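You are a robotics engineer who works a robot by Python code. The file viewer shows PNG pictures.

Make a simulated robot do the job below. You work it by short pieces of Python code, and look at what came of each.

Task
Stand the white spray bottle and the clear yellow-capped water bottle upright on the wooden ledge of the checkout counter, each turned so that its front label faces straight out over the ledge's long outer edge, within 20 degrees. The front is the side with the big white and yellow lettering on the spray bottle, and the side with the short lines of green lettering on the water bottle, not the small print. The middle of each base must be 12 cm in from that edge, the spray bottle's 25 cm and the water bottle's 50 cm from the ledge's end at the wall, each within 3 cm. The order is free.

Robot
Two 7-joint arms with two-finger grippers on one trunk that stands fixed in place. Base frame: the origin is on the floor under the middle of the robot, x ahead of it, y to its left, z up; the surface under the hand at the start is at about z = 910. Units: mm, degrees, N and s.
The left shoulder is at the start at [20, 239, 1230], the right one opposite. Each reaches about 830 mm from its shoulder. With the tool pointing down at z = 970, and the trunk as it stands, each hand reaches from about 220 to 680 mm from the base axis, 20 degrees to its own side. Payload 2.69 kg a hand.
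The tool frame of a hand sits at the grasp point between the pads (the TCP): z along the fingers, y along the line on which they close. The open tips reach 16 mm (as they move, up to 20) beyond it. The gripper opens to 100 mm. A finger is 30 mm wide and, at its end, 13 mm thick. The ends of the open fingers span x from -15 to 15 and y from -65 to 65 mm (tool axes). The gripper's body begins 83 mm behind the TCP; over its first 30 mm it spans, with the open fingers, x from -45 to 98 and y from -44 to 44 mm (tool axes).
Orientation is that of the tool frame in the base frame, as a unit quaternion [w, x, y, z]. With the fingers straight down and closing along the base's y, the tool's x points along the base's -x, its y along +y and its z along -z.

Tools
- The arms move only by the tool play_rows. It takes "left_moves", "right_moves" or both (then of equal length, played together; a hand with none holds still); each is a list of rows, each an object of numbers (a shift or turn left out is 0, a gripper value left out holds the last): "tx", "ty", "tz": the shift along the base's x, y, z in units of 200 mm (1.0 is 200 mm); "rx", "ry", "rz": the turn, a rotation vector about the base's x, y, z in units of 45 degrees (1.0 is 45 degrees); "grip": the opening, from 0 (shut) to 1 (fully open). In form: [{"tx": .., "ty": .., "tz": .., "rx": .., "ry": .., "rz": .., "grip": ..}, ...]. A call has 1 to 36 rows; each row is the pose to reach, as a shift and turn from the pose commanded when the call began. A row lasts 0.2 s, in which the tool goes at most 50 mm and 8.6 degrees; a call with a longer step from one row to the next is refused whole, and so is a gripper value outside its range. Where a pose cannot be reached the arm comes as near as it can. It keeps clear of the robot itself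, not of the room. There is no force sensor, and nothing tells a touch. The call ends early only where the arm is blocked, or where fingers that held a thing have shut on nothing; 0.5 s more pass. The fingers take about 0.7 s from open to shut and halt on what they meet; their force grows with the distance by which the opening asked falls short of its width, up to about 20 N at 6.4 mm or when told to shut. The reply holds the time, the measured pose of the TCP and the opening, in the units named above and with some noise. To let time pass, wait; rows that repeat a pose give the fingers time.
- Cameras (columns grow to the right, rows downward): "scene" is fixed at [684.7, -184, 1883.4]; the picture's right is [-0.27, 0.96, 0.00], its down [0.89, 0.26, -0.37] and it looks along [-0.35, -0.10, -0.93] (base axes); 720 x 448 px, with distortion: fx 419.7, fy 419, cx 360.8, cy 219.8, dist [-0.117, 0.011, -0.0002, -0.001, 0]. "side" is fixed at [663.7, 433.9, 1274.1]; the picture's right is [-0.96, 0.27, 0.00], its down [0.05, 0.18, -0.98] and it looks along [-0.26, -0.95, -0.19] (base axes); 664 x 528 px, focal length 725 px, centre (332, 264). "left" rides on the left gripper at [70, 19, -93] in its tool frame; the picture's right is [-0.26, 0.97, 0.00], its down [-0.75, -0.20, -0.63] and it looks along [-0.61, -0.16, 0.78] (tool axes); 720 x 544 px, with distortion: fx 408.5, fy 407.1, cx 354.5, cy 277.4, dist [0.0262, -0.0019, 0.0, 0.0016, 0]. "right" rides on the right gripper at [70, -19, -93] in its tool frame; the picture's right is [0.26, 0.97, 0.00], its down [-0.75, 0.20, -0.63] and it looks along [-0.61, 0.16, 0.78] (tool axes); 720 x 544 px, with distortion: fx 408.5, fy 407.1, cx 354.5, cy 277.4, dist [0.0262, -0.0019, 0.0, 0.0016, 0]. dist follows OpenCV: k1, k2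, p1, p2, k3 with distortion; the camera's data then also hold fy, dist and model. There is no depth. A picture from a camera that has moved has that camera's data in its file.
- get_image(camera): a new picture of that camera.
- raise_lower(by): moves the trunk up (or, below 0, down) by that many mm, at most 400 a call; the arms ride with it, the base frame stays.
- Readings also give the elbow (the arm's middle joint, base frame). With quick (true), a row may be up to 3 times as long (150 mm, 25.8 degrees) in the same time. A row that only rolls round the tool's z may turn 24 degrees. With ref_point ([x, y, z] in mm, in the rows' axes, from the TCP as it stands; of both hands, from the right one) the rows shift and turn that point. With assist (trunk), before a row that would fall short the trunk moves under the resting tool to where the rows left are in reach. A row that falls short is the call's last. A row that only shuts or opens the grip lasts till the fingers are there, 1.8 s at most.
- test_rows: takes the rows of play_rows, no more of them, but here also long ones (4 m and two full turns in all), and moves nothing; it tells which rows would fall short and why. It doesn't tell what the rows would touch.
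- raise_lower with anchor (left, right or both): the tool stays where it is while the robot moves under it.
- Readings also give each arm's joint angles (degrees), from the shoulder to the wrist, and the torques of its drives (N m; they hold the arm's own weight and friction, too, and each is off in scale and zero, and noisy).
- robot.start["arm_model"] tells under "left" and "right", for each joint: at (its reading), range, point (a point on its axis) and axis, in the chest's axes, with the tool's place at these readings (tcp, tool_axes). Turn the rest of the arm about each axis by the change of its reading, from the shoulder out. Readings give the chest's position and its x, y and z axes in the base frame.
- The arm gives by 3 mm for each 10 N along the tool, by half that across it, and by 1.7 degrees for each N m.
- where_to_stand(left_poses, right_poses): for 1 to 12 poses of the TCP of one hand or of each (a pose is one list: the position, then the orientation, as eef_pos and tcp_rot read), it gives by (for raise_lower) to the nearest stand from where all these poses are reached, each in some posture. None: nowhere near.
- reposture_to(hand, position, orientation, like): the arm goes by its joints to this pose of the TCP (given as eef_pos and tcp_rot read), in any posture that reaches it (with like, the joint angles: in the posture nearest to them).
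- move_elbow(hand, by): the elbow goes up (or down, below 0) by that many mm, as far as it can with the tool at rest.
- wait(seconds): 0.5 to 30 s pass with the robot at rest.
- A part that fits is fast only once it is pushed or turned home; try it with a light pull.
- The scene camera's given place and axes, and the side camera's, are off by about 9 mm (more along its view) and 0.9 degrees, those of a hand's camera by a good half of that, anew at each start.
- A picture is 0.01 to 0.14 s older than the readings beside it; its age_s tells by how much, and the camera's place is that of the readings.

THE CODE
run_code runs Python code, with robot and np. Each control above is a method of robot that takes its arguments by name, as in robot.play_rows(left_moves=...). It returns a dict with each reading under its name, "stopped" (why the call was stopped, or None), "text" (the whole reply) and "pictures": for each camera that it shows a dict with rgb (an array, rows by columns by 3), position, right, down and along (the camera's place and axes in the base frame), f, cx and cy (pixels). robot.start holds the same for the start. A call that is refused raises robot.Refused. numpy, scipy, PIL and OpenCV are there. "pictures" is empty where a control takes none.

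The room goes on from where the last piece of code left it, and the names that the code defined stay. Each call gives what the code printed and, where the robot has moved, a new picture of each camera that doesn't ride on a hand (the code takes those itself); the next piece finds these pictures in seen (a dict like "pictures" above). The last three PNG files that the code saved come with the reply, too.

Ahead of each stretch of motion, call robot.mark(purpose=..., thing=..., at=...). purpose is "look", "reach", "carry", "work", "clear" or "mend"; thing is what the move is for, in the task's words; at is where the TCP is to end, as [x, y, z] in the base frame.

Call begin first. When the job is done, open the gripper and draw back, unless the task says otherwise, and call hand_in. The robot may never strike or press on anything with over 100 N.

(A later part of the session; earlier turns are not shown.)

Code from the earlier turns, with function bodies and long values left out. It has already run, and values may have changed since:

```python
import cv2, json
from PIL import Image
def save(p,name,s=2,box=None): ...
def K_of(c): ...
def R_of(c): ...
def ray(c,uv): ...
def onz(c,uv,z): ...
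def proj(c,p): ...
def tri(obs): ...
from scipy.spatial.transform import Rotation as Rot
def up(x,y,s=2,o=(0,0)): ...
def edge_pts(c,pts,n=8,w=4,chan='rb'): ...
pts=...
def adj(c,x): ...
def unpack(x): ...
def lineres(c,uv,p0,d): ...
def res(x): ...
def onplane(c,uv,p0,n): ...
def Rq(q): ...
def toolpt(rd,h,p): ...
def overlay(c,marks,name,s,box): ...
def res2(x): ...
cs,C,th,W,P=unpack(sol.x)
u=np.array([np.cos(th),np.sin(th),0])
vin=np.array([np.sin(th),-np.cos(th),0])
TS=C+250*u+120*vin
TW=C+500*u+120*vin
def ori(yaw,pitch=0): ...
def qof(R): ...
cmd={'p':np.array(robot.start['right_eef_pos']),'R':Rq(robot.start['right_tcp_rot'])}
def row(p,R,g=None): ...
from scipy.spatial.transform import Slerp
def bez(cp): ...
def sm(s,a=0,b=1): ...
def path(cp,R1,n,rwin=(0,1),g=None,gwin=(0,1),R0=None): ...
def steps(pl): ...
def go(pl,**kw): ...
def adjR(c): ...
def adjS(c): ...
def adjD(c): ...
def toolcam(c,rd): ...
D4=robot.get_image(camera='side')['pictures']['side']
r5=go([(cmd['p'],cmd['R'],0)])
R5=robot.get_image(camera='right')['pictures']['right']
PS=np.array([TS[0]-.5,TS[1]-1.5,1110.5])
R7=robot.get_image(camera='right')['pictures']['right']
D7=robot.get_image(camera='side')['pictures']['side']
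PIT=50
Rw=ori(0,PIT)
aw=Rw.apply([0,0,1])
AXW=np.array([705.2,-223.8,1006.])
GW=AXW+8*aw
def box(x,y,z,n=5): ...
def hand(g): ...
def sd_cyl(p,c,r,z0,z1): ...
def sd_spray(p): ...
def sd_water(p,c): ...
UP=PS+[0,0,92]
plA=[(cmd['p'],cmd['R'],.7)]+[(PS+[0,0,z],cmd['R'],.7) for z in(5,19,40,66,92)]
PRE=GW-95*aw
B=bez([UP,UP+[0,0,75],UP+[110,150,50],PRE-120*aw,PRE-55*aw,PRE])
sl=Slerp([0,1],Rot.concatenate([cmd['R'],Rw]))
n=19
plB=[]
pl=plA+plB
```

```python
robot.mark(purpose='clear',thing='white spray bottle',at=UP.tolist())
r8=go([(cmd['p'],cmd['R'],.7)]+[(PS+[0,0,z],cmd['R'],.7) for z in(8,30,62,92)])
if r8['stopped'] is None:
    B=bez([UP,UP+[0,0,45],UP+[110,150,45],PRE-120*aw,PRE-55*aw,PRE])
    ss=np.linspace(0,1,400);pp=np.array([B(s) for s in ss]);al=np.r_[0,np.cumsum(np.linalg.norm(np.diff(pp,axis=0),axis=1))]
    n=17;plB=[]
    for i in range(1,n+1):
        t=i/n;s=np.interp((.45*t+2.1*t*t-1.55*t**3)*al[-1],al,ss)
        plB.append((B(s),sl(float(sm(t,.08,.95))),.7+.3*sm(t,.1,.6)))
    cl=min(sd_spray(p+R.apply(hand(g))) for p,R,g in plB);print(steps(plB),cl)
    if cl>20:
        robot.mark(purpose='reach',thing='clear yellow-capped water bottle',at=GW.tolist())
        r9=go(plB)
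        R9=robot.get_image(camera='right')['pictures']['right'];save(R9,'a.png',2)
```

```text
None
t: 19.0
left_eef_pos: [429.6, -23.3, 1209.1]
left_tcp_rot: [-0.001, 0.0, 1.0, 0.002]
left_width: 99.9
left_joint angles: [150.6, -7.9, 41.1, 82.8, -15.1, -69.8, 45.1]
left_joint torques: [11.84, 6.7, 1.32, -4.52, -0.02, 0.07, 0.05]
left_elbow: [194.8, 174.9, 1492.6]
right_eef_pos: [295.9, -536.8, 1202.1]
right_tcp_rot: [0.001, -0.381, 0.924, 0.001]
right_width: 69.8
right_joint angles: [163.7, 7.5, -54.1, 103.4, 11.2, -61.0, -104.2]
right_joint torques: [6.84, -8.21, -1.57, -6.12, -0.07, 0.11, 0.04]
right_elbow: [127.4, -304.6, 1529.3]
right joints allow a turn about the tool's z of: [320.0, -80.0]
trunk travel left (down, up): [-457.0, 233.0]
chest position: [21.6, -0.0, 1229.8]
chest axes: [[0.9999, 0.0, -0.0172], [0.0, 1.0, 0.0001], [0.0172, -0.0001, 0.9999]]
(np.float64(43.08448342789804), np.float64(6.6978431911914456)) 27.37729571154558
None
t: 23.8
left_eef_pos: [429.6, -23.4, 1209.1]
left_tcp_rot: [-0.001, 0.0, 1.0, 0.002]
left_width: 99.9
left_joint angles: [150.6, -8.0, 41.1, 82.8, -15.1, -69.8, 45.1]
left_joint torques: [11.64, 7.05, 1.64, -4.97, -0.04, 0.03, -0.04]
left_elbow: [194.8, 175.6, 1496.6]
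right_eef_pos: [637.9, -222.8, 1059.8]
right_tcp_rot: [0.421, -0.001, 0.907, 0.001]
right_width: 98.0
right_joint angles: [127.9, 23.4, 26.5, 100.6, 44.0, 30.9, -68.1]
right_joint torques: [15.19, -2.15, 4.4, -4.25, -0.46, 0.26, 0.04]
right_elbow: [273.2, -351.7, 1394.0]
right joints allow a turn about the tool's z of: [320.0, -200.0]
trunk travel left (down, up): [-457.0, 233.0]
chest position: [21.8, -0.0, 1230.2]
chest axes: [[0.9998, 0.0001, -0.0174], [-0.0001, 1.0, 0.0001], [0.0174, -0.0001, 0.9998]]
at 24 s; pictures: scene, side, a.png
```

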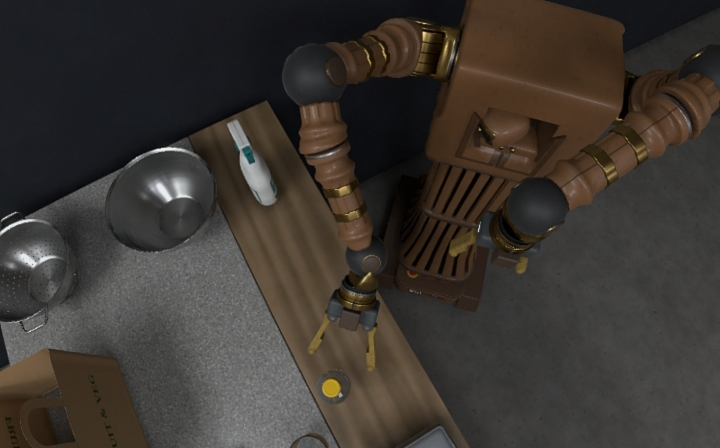

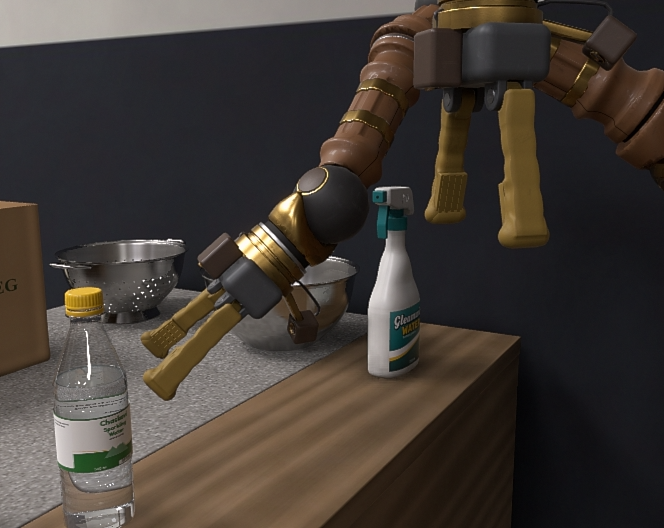

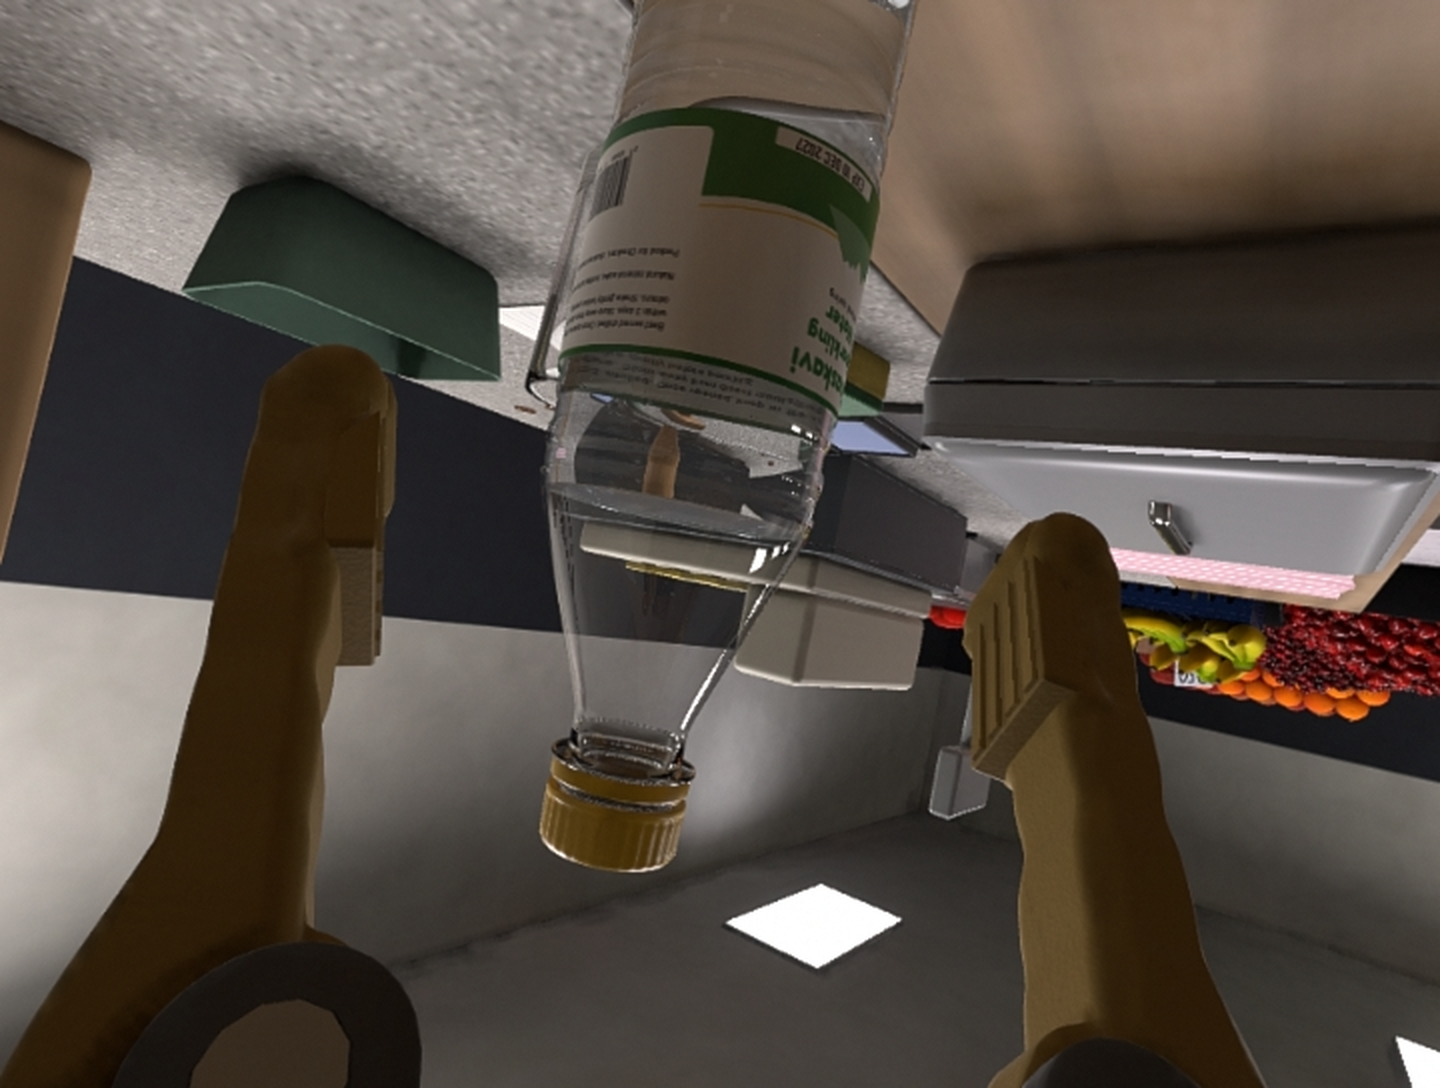

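```python
c9=adjR(R9)
def axis_from(c,prs,r=32.5):
    out=[]
    for a,b in prs:
        o,v1=ray(c,a);_,v2=ray(c,b);a1=np.arctan2(v1[1],v1[0]);a2=np.arctan2(v2[1],v2[0]);d=r/np.sin(abs(a2-a1)/2);m=(a1+a2)/2
        out.append(o[:2]+d*np.array([np.cos(m),np.sin(m)]))
    return np.array(out)
print(axis_from(c9,[(up(559,352),up(840,416)),(up(603,145),up(880,205))]))
print(tri([(c9,up(610,842)),(cs['S'],pts['cap']['S']),(cs['D'],pts['cap']['D'])]))
def unwrap(c,ax,a0=30,a1=240):
    A,Z=np.meshgrid(np.radians(np.arange(a0,a1,1/6)),np.arange(1025,960,-.2))
    p=np.stack([ax[0]+32.5*np.cos(A),ax[1]+32.5*np.sin(A),Z],-1)
    uv=proj(c,p.reshape(-1,3)).reshape(*A.shape,2).astype(np.float32)
    im=cv2.remap(c['rgb'],uv[...,0],uv[...,1],cv2.INTER_CUBIC);im=(255*(im/255.)**.6).astype(np.uint8)
    d=c['position']-p;im[(d[...,0]*np.cos(A)+d[...,1]*np.sin(A))<0]=0
    for a in range(a0,a1,10):
        x=(a-a0)*6;cv2.line(im,(x,0),(x,12),(255,0,0),1);cv2.putText(im,str(a),(x-12,26),0,.45,(255,255,0),1)
    return im
Image.fromarray(np.vstack([unwrap(c,AXW) for c in(cs['D'],cs['L'],c9)])).save('a.png')
```

```text
[[ 702.71 -222.39]
 [ 704.55 -222.1 ]]
(array([ 704.72, -222.57, 1126.47]), [0.5, 0.5, 0.4])
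at 24 s; pictures: a.png
```

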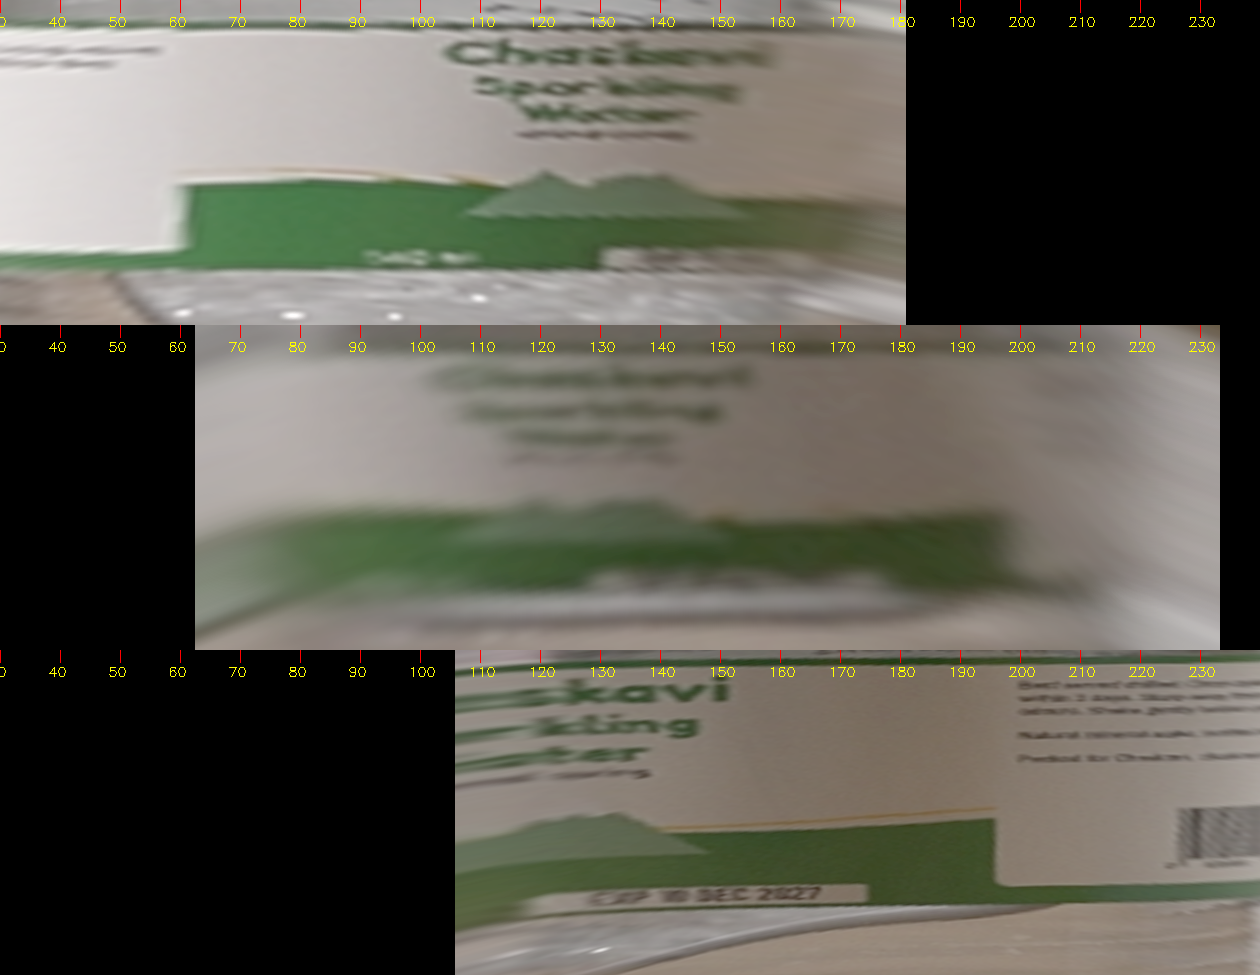

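```python
GW=GW+[0,0,1]
robot.mark(purpose='reach',thing='clear yellow-capped water bottle',at=GW.tolist())
r10=go(path([cmd['p'],GW],Rw,6,g=(1,1)))
R10=robot.get_image(camera='right')['pictures']['right']
if r10['stopped'] is None and np.linalg.norm(np.array(r10['right_eef_pos'])-GW)<5:
    r11=go([(GW,Rw,0)])
    R11=robot.get_image(camera='right')['pictures']['right']
    Rw2=ori(5,PIT);aw2=Rw2.apply([0,0,1])
    PW=np.array([TW[0],TW[1],1007.])+8*aw2
    if 58<r11['right_width']<74:
        robot.mark(purpose='carry',thing='clear yellow-capped water bottle',at=PW.tolist())
        r12=go(path([GW,GW+[0,0,10],GW+[-2,-1,17]],Rw,3,g=(0,0)))
        R12=robot.get_image(camera='right')['pictures']['right']
        save(np.hstack([R11['rgb'][:,130:600],R12['rgb'][:,130:600]]),'a.png',2)
```

```text
None
t: 26.0
left_eef_pos: [429.6, -23.4, 1209.2]
left_tcp_rot: [-0.001, 0.0, 1.0, 0.002]
left_width: 99.9
left_joint angles: [150.6, -8.0, 41.1, 82.8, -15.1, -69.8, 45.1]
left_joint torques: [11.66, 7.09, 1.5, -4.78, -0.03, 0.13, -0.02]
left_elbow: [194.8, 175.6, 1496.6]
right_eef_pos: [710.3, -223.4, 1001.8]
right_tcp_rot: [0.423, 0.0, 0.906, 0.0]
right_width: 98.0
right_joint angles: [113.3, 16.3, 26.2, 77.7, 46.9, 21.8, -71.1]
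right_joint torques: [18.06, -2.13, 3.5, -4.8, -0.23, 0.2, 0.02]
right_elbow: [316.2, -318.1, 1329.9]
right joints allow a turn about the tool's z of: [320.0, -240.0]
trunk travel left (down, up): [-457.0, 233.0]
chest position: [21.7, -0.0, 1230.2]
chest axes: [[0.9998, 0.0001, -0.0173], [-0.0001, 1.0, 0.0001], [0.0173, -0.0001, 0.9998]]
None
t: 27.4
left_eef_pos: [429.5, -23.3, 1209.2]
left_tcp_rot: [-0.001, 0.0, 1.0, 0.002]
left_width: 99.9
left_joint angles: [150.6, -8.0, 41.1, 82.8, -15.1, -69.8, 45.1]
left_joint torques: [11.42, 7.3, 1.57, -4.51, -0.05, 0.09, 0.0]
left_elbow: [194.8, 175.6, 1496.6]
right_eef_pos: [710.6, -221.2, 1002.2]
right_tcp_rot: [0.419, 0.002, 0.908, 0.0]
right_width: 60.3
right_joint angles: [113.6, 15.2, 25.0, 77.0, 49.2, 20.9, -71.8]
right_joint torques: [18.29, -2.34, 3.35, -4.34, -0.21, 0.2, 0.01]
right_elbow: [317.5, -311.0, 1329.4]
right joints allow a turn about the tool's z of: [320.0, -240.0]
trunk travel left (down, up): [-457.0, 233.0]
chest position: [21.6, -0.0, 1230.2]
chest axes: [[0.9999, 0.0, -0.0172], [0.0, 1.0, 0.0], [0.0172, 0.0, 0.9999]]
None
t: 28.6
left_eef_pos: [430.0, -23.5, 1209.2]
left_tcp_rot: [-0.001, 0.0, 1.0, 0.002]
left_width: 99.9
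left_joint angles: [150.6, -8.0, 41.1, 82.9, -15.1, -69.7, 45.1]
left_joint torques: [11.84, 7.01, 1.63, -4.5, -0.06, 0.18, 0.0]
left_elbow: [194.8, 175.6, 1496.6]
right_eef_pos: [709.0, -224.4, 1019.3]
right_tcp_rot: [0.419, 0.002, 0.908, -0.001]
right_width: 60.3
right_joint angles: [116.0, 15.7, 24.8, 78.3, 52.6, 20.8, -75.0]
right_joint torques: [20.26, -1.27, 4.73, -6.2, -0.51, 0.46, 0.03]
right_elbow: [312.8, -313.9, 1344.5]
right joints allow a turn about the tool's z of: [320.0, -240.0]
trunk travel left (down, up): [-457.0, 233.0]
chest position: [20.3, -1.1, 1230.4]
chest axes: [[0.9998, 0.0, -0.0177], [0.0, 1.0, 0.0002], [0.0177, -0.0002, 0.9998]]
at 29 s; pictures: scene, side, a.png
```

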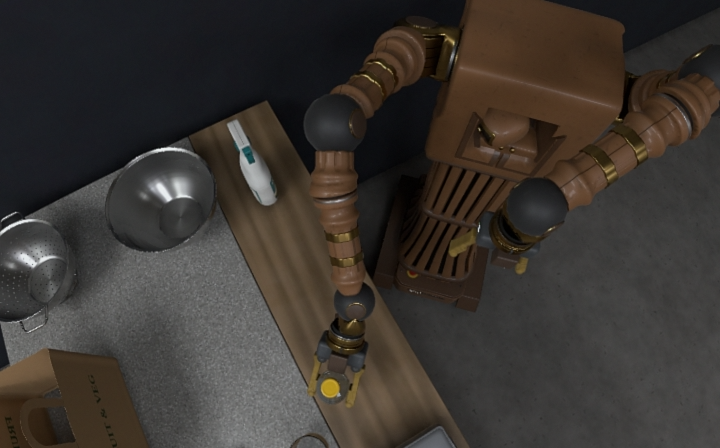

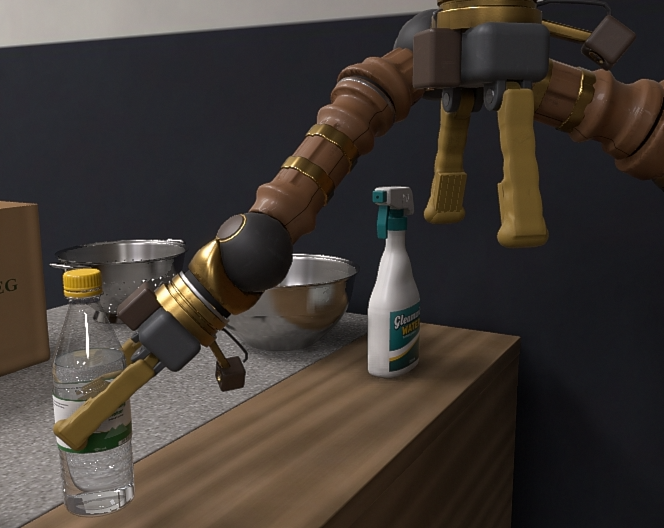

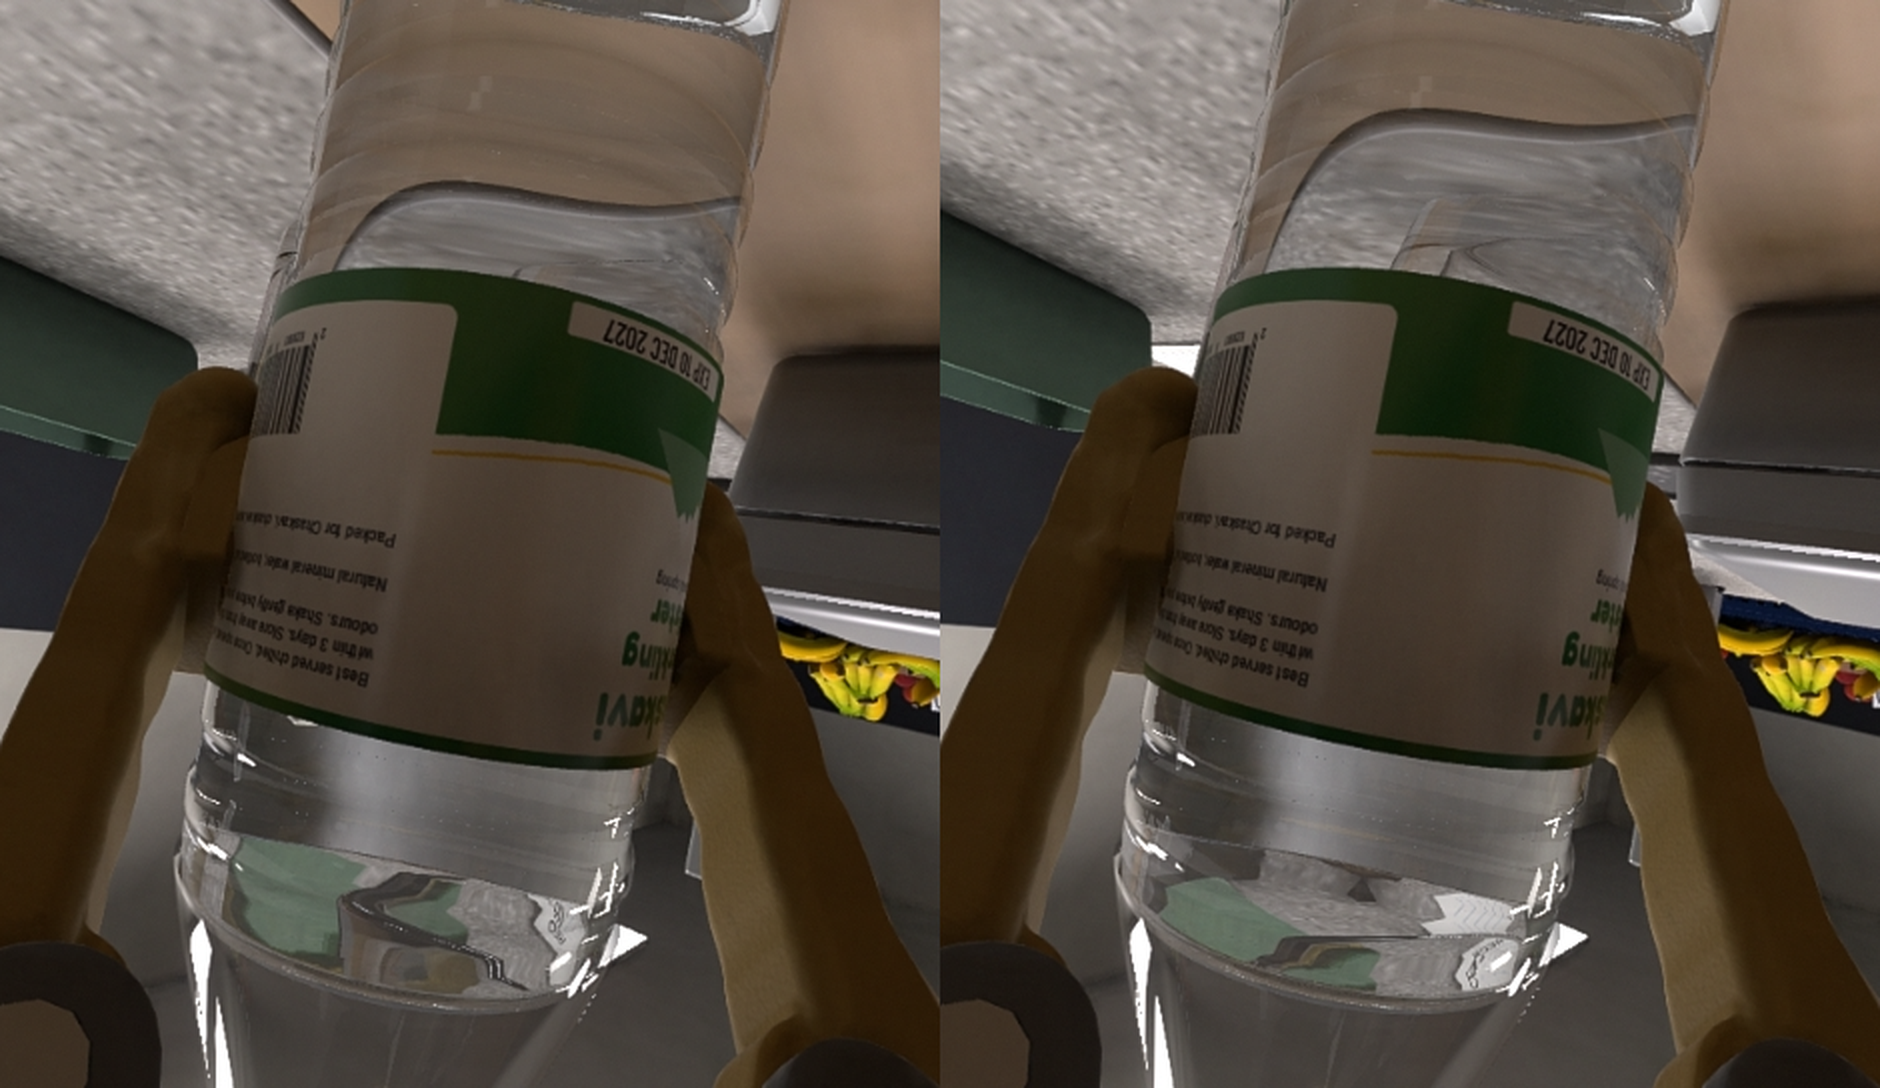

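```python
PW=np.array([TW[0],TW[1],1006.])+8*aw2
pl=path([cmd['p'],(cmd['p']+PW)/2+[0,0,14],PW+[0,0,20],PW+[0,0,18],PW],Rw2,18,(0,.7),(0,0))
print(steps(pl))
t=robot.test_rows(right_moves=[row(*a) for a in pl])['text'];print(t)
if t.startswith('every'):
    robot.mark(purpose='carry',thing='clear yellow-capped water bottle',at=PW.tolist())
    r13=go(pl)
    R13=robot.get_image(camera='right')['pictures']['right'];save(R13,'a.png',2)
    D13=robot.get_image(camera='side')['pictures']['side'];save(D13,'b.png',4,(230,160,530,460))
```

```text
(np.float64(32.68962232898175), np.float64(0.5933884429727212))
every row is in reach
None
t: 32.3
left_eef_pos: [429.5, -23.4, 1209.2]
left_tcp_rot: [-0.001, 0.0, 1.0, 0.002]
left_width: 99.9
left_joint angles: [150.6, -8.0, 41.1, 82.8, -15.1, -69.7, 45.1]
left_joint torques: [12.16, 7.08, 1.41, -4.7, 0.0, 0.08, 0.02]
left_elbow: [194.8, 175.6, 1496.6]
right_eef_pos: [481.9, -356.4, 1003.2]
right_tcp_rot: [0.423, -0.039, 0.905, 0.018]
right_width: 60.3
right_joint angles: [141.9, 65.2, 8.2, 127.8, 13.2, 34.7, -78.7]
right_joint torques: [8.36, -9.29, 5.31, -0.13, -0.22, -0.15, 0.02]
right_elbow: [129.9, -529.8, 1320.7]
right joints allow a turn about the tool's z of: [280.0, -220.0]
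trunk travel left (down, up): [-457.0, 233.0]
chest position: [20.6, -0.2, 1230.2]
chest axes: [[0.9999, 0.0, -0.0171], [0.0, 1.0, 0.0001], [0.0171, -0.0001, 0.9999]]
at 32 s; pictures: scene, side, a.png, b.png
```

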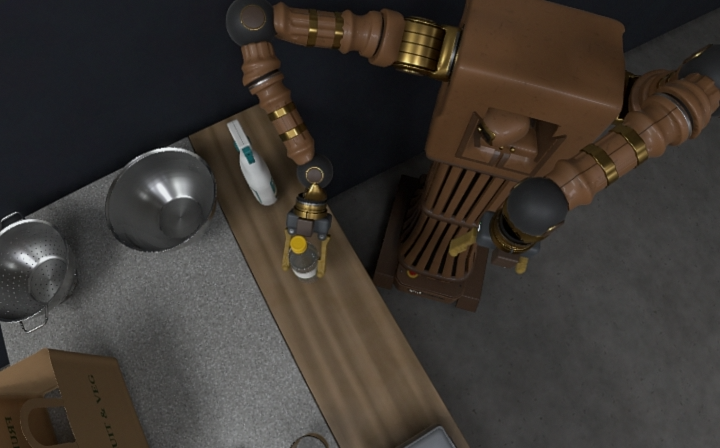

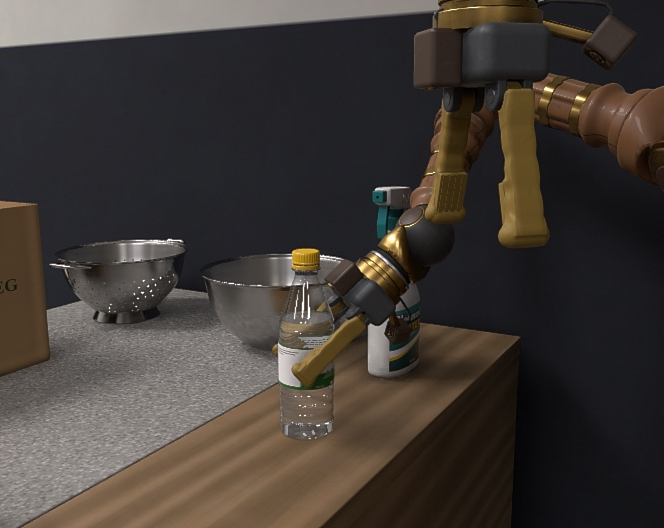

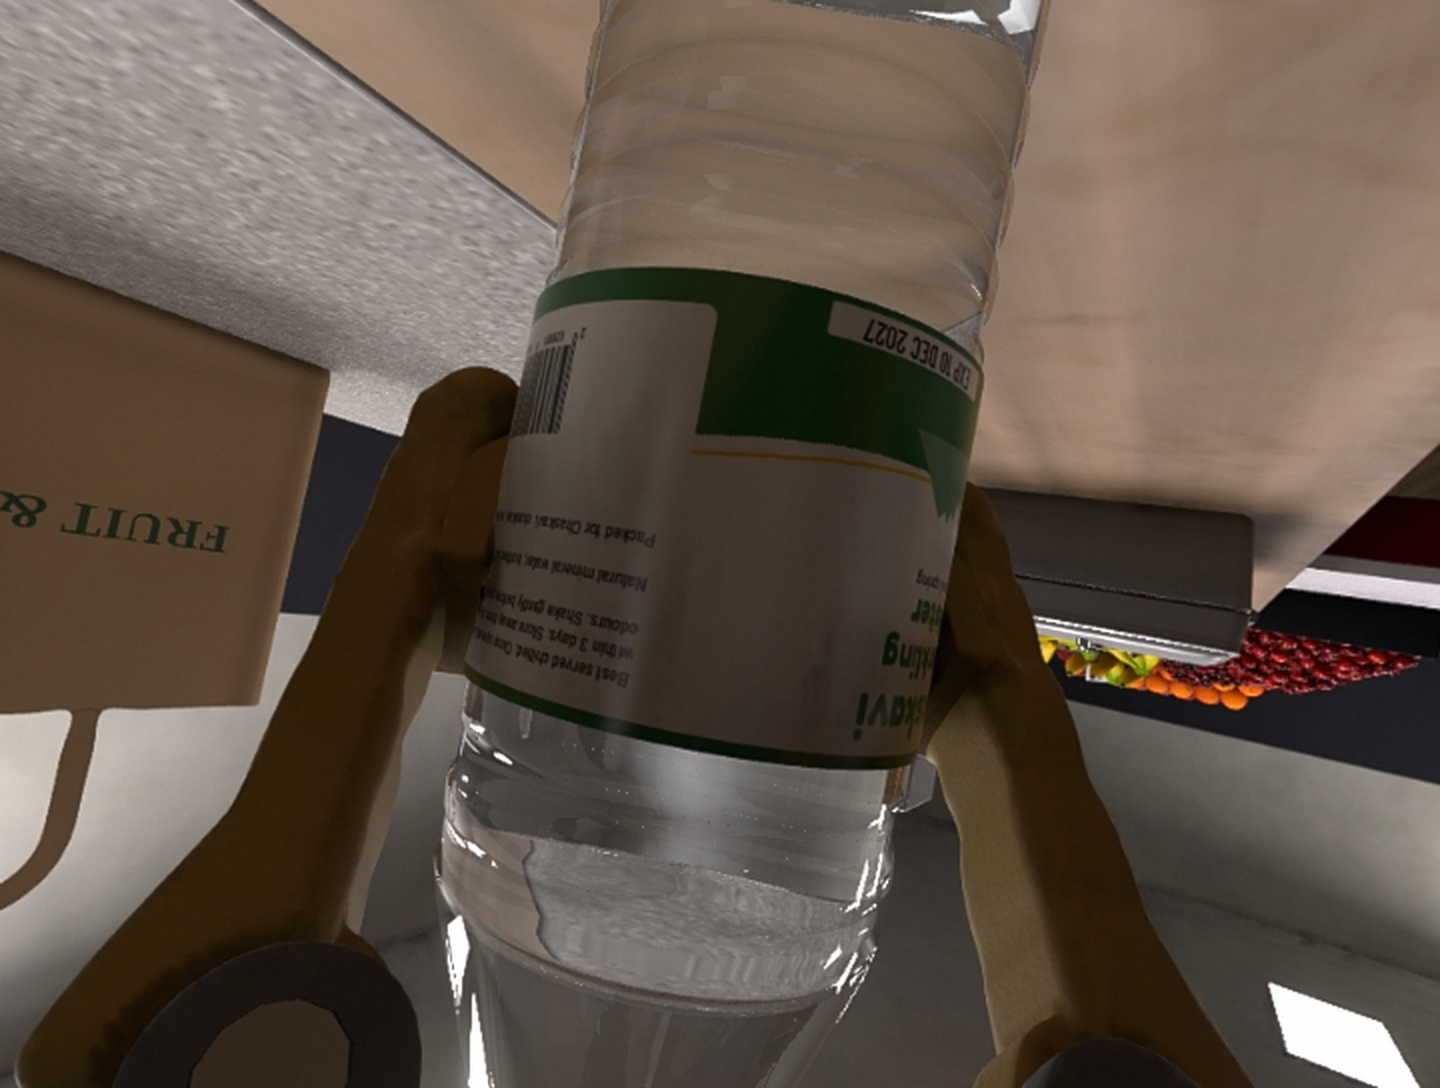

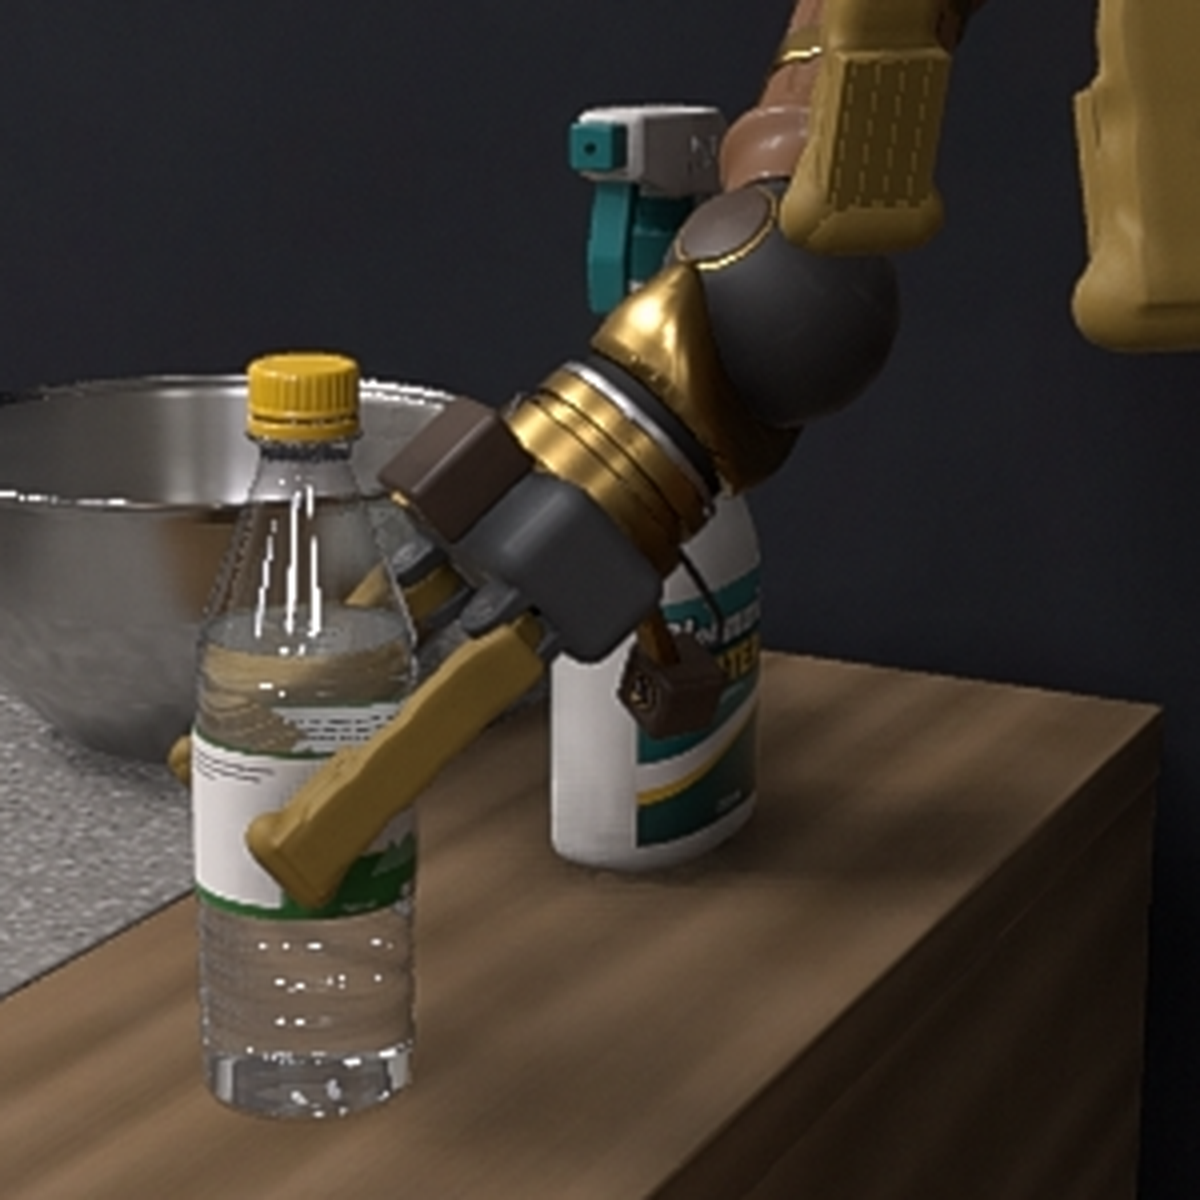

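```python
AX2=np.array(r13['right_eef_pos'])-8*aw2
END=np.array([385,-322,1135.]);REND=ori(-25,27)
off=np.array(r13['right_eef_pos'])-cmd['p']
pl=path([cmd['p'],cmd['p']+[-38,2,40],cmd['p']+[-70,12,85],END],REND,10,(0,1),(1,1))
SH=np.array([20,-239,1230.])
print(steps(pl))
for p,R,g in [(cmd['p'],cmd['R'],1)]+pl:
    H=p+R.apply(hand(g));w=p+R.apply([0,0,-205]);d=np.linalg.norm(w-SH);e=(w-SH)/d
    a=(324**2-300**2+d*d)/(2*d);rr=np.sqrt(324**2-a*a);e1=np.array([0,0,1.])-e[2]*e;e1/=np.linalg.norm(e1);e2=np.cross(e,e1)
    E=[SH+a*e+rr*(np.cos(s)*e1+np.sin(s)*e2) for s in np.radians(np.arange(0,91,10))]
    print(p,w,'d',round(d),'water',round(sd_water(H,AX2)),'spray',round(sd_spray(H)),'elbow-wall',round(min((x-C)@u for x in E)),'forearm-spray',round(min(sd_spray(np.linspace(x,w,20)) for x in E)))
print(robot.test_rows(right_moves=[row(*a) for a in pl])['text'])
```

```text
(np.float64(25.17795552230764), np.float64(5.570832002896898))
[ 480.64 -359.73 1000.86] [ 324.2  -373.42 1132.63] d 347 water 3 spray 58 elbow-wall 90 forearm-spray 91
[ 477.46 -359.54 1004.23] [ 322.32 -371.24 1137.72] d 343 water 4 spray 61 elbow-wall 90 forearm-spray 94
[ 468.98 -358.84 1013.5 ] [ 317.61 -365.25 1151.6 ] d 333 water 8 spray 68 elbow-wall 89 forearm-spray 100
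[ 456.86 -357.24 1027.47] [ 311.67 -356.18 1172.19] d 320 water 13 spray 78 elbow-wall 89 forearm-spray 110
[ 442.76 -354.31 1044.92] [ 306.03 -344.77 1197.36] d 307 water 19 spray 90 elbow-wall 92 forearm-spray 121
[ 428.18 -349.76 1064.5 ] [ 301.77 -331.79 1224.88] d 297 water 27 spray 106 elbow-wall 98 forearm-spray 130
[ 414.42 -343.66 1084.68] [ 299.39 -318.17 1252.44] d 291 water 38 spray 109 elbow-wall 107 forearm-spray 137
[ 402.5  -336.55 1103.74] [ 298.77 -305.01 1277.72] d 290 water 52 spray 107 elbow-wall 118 forearm-spray 144
[ 393.21 -329.53 1119.8 ] [ 299.32 -293.66 1298.48] d 293 water 63 spray 109 elbow-wall 127 forearm-spray 149
[ 387.17 -324.12 1130.88] [ 300.22 -285.67 1312.5 ] d 296 water 70 spray 107 elbow-wall 134 forearm-spray 152
[ 385. -322. 1135.] [ 300.65 -282.67 1317.66] d 297 water 72 spray 107 elbow-wall 136 forearm-spray 153
every row is in reach
at 32 s; pictures: scene, side
```

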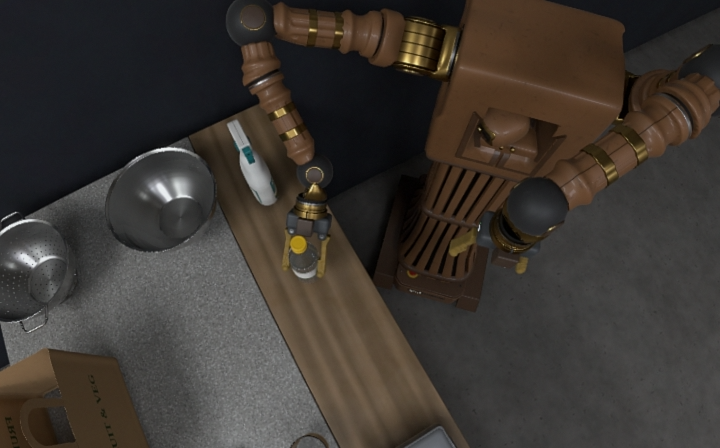

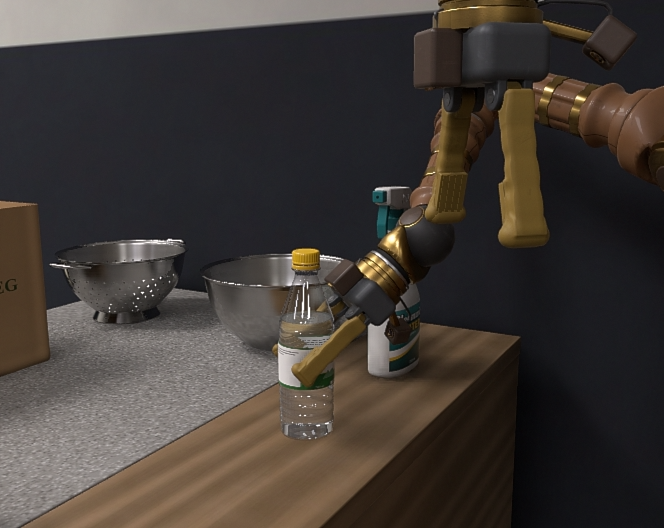

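```python
END=np.array([378,-312,1160.])
pl=[(cmd['p'],cmd['R'],1)]+path([cmd['p'],cmd['p']+[-42,2,42],cmd['p']+[-76,14,95],END],REND,10,(0,1),(1,1))
print(steps(pl),[round(sd_water(p+R.apply(hand(g)),AX2)) for p,R,g in pl])
t=robot.test_rows(right_moves=[row(*a) for a in pl])['text'];print(t)
if t.startswith('every'):
    robot.mark(purpose='clear',thing='clear yellow-capped water bottle',at=END.tolist())
    r14=go(pl)
    R14=robot.get_image(camera='right')['pictures']['right'];L14=robot.get_image(camera='left')['pictures']['left']
    D14=robot.get_image(camera='side')['pictures']['side'];S14=robot.get_image(camera='scene')['pictures']['scene']
    save(R14,'a.png',2);save(D14,'b.png',5,(250,170,470,450));save(S14,'c.png',6,(180,90,360,300))
```

```text
(np.float64(29.390642186164737), np.float64(5.570832002896898)) [3, 4, 8, 14, 21, 32, 47, 63, 74, 83, 87]
every row is in reach
None
t: 36.2
left_eef_pos: [429.6, -23.4, 1209.1]
left_tcp_rot: [-0.001, 0.0, 1.0, 0.002]
left_width: 99.9
left_joint angles: [150.6, -8.0, 41.1, 82.8, -15.1, -69.7, 45.1]
left_joint torques: [11.61, 7.0, 1.52, -4.91, -0.08, 0.11, 0.02]
left_elbow: [194.8, 175.6, 1496.6]
right_eef_pos: [377.8, -311.2, 1159.4]
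right_tcp_rot: [0.225, 0.211, 0.95, -0.053]
right_width: 99.6
right_joint angles: [171.9, 49.9, 22.3, 137.8, 96.0, 64.9, -91.0]
right_joint torques: [26.17, -7.59, 4.64, -3.64, -0.36, 0.09, 0.02]
right_elbow: [80.1, -478.6, 1440.9]
right joints allow a turn about the tool's z of: [260.0, -80.0]
trunk travel left (down, up): [-457.0, 233.0]
chest position: [20.7, -0.2, 1230.0]
chest axes: [[0.9999, 0.0001, -0.0172], [-0.0001, 1.0, 0.0002], [0.0172, -0.0002, 0.9999]]
at 36 s; pictures: scene, side, a.png, b.png, c.png
```

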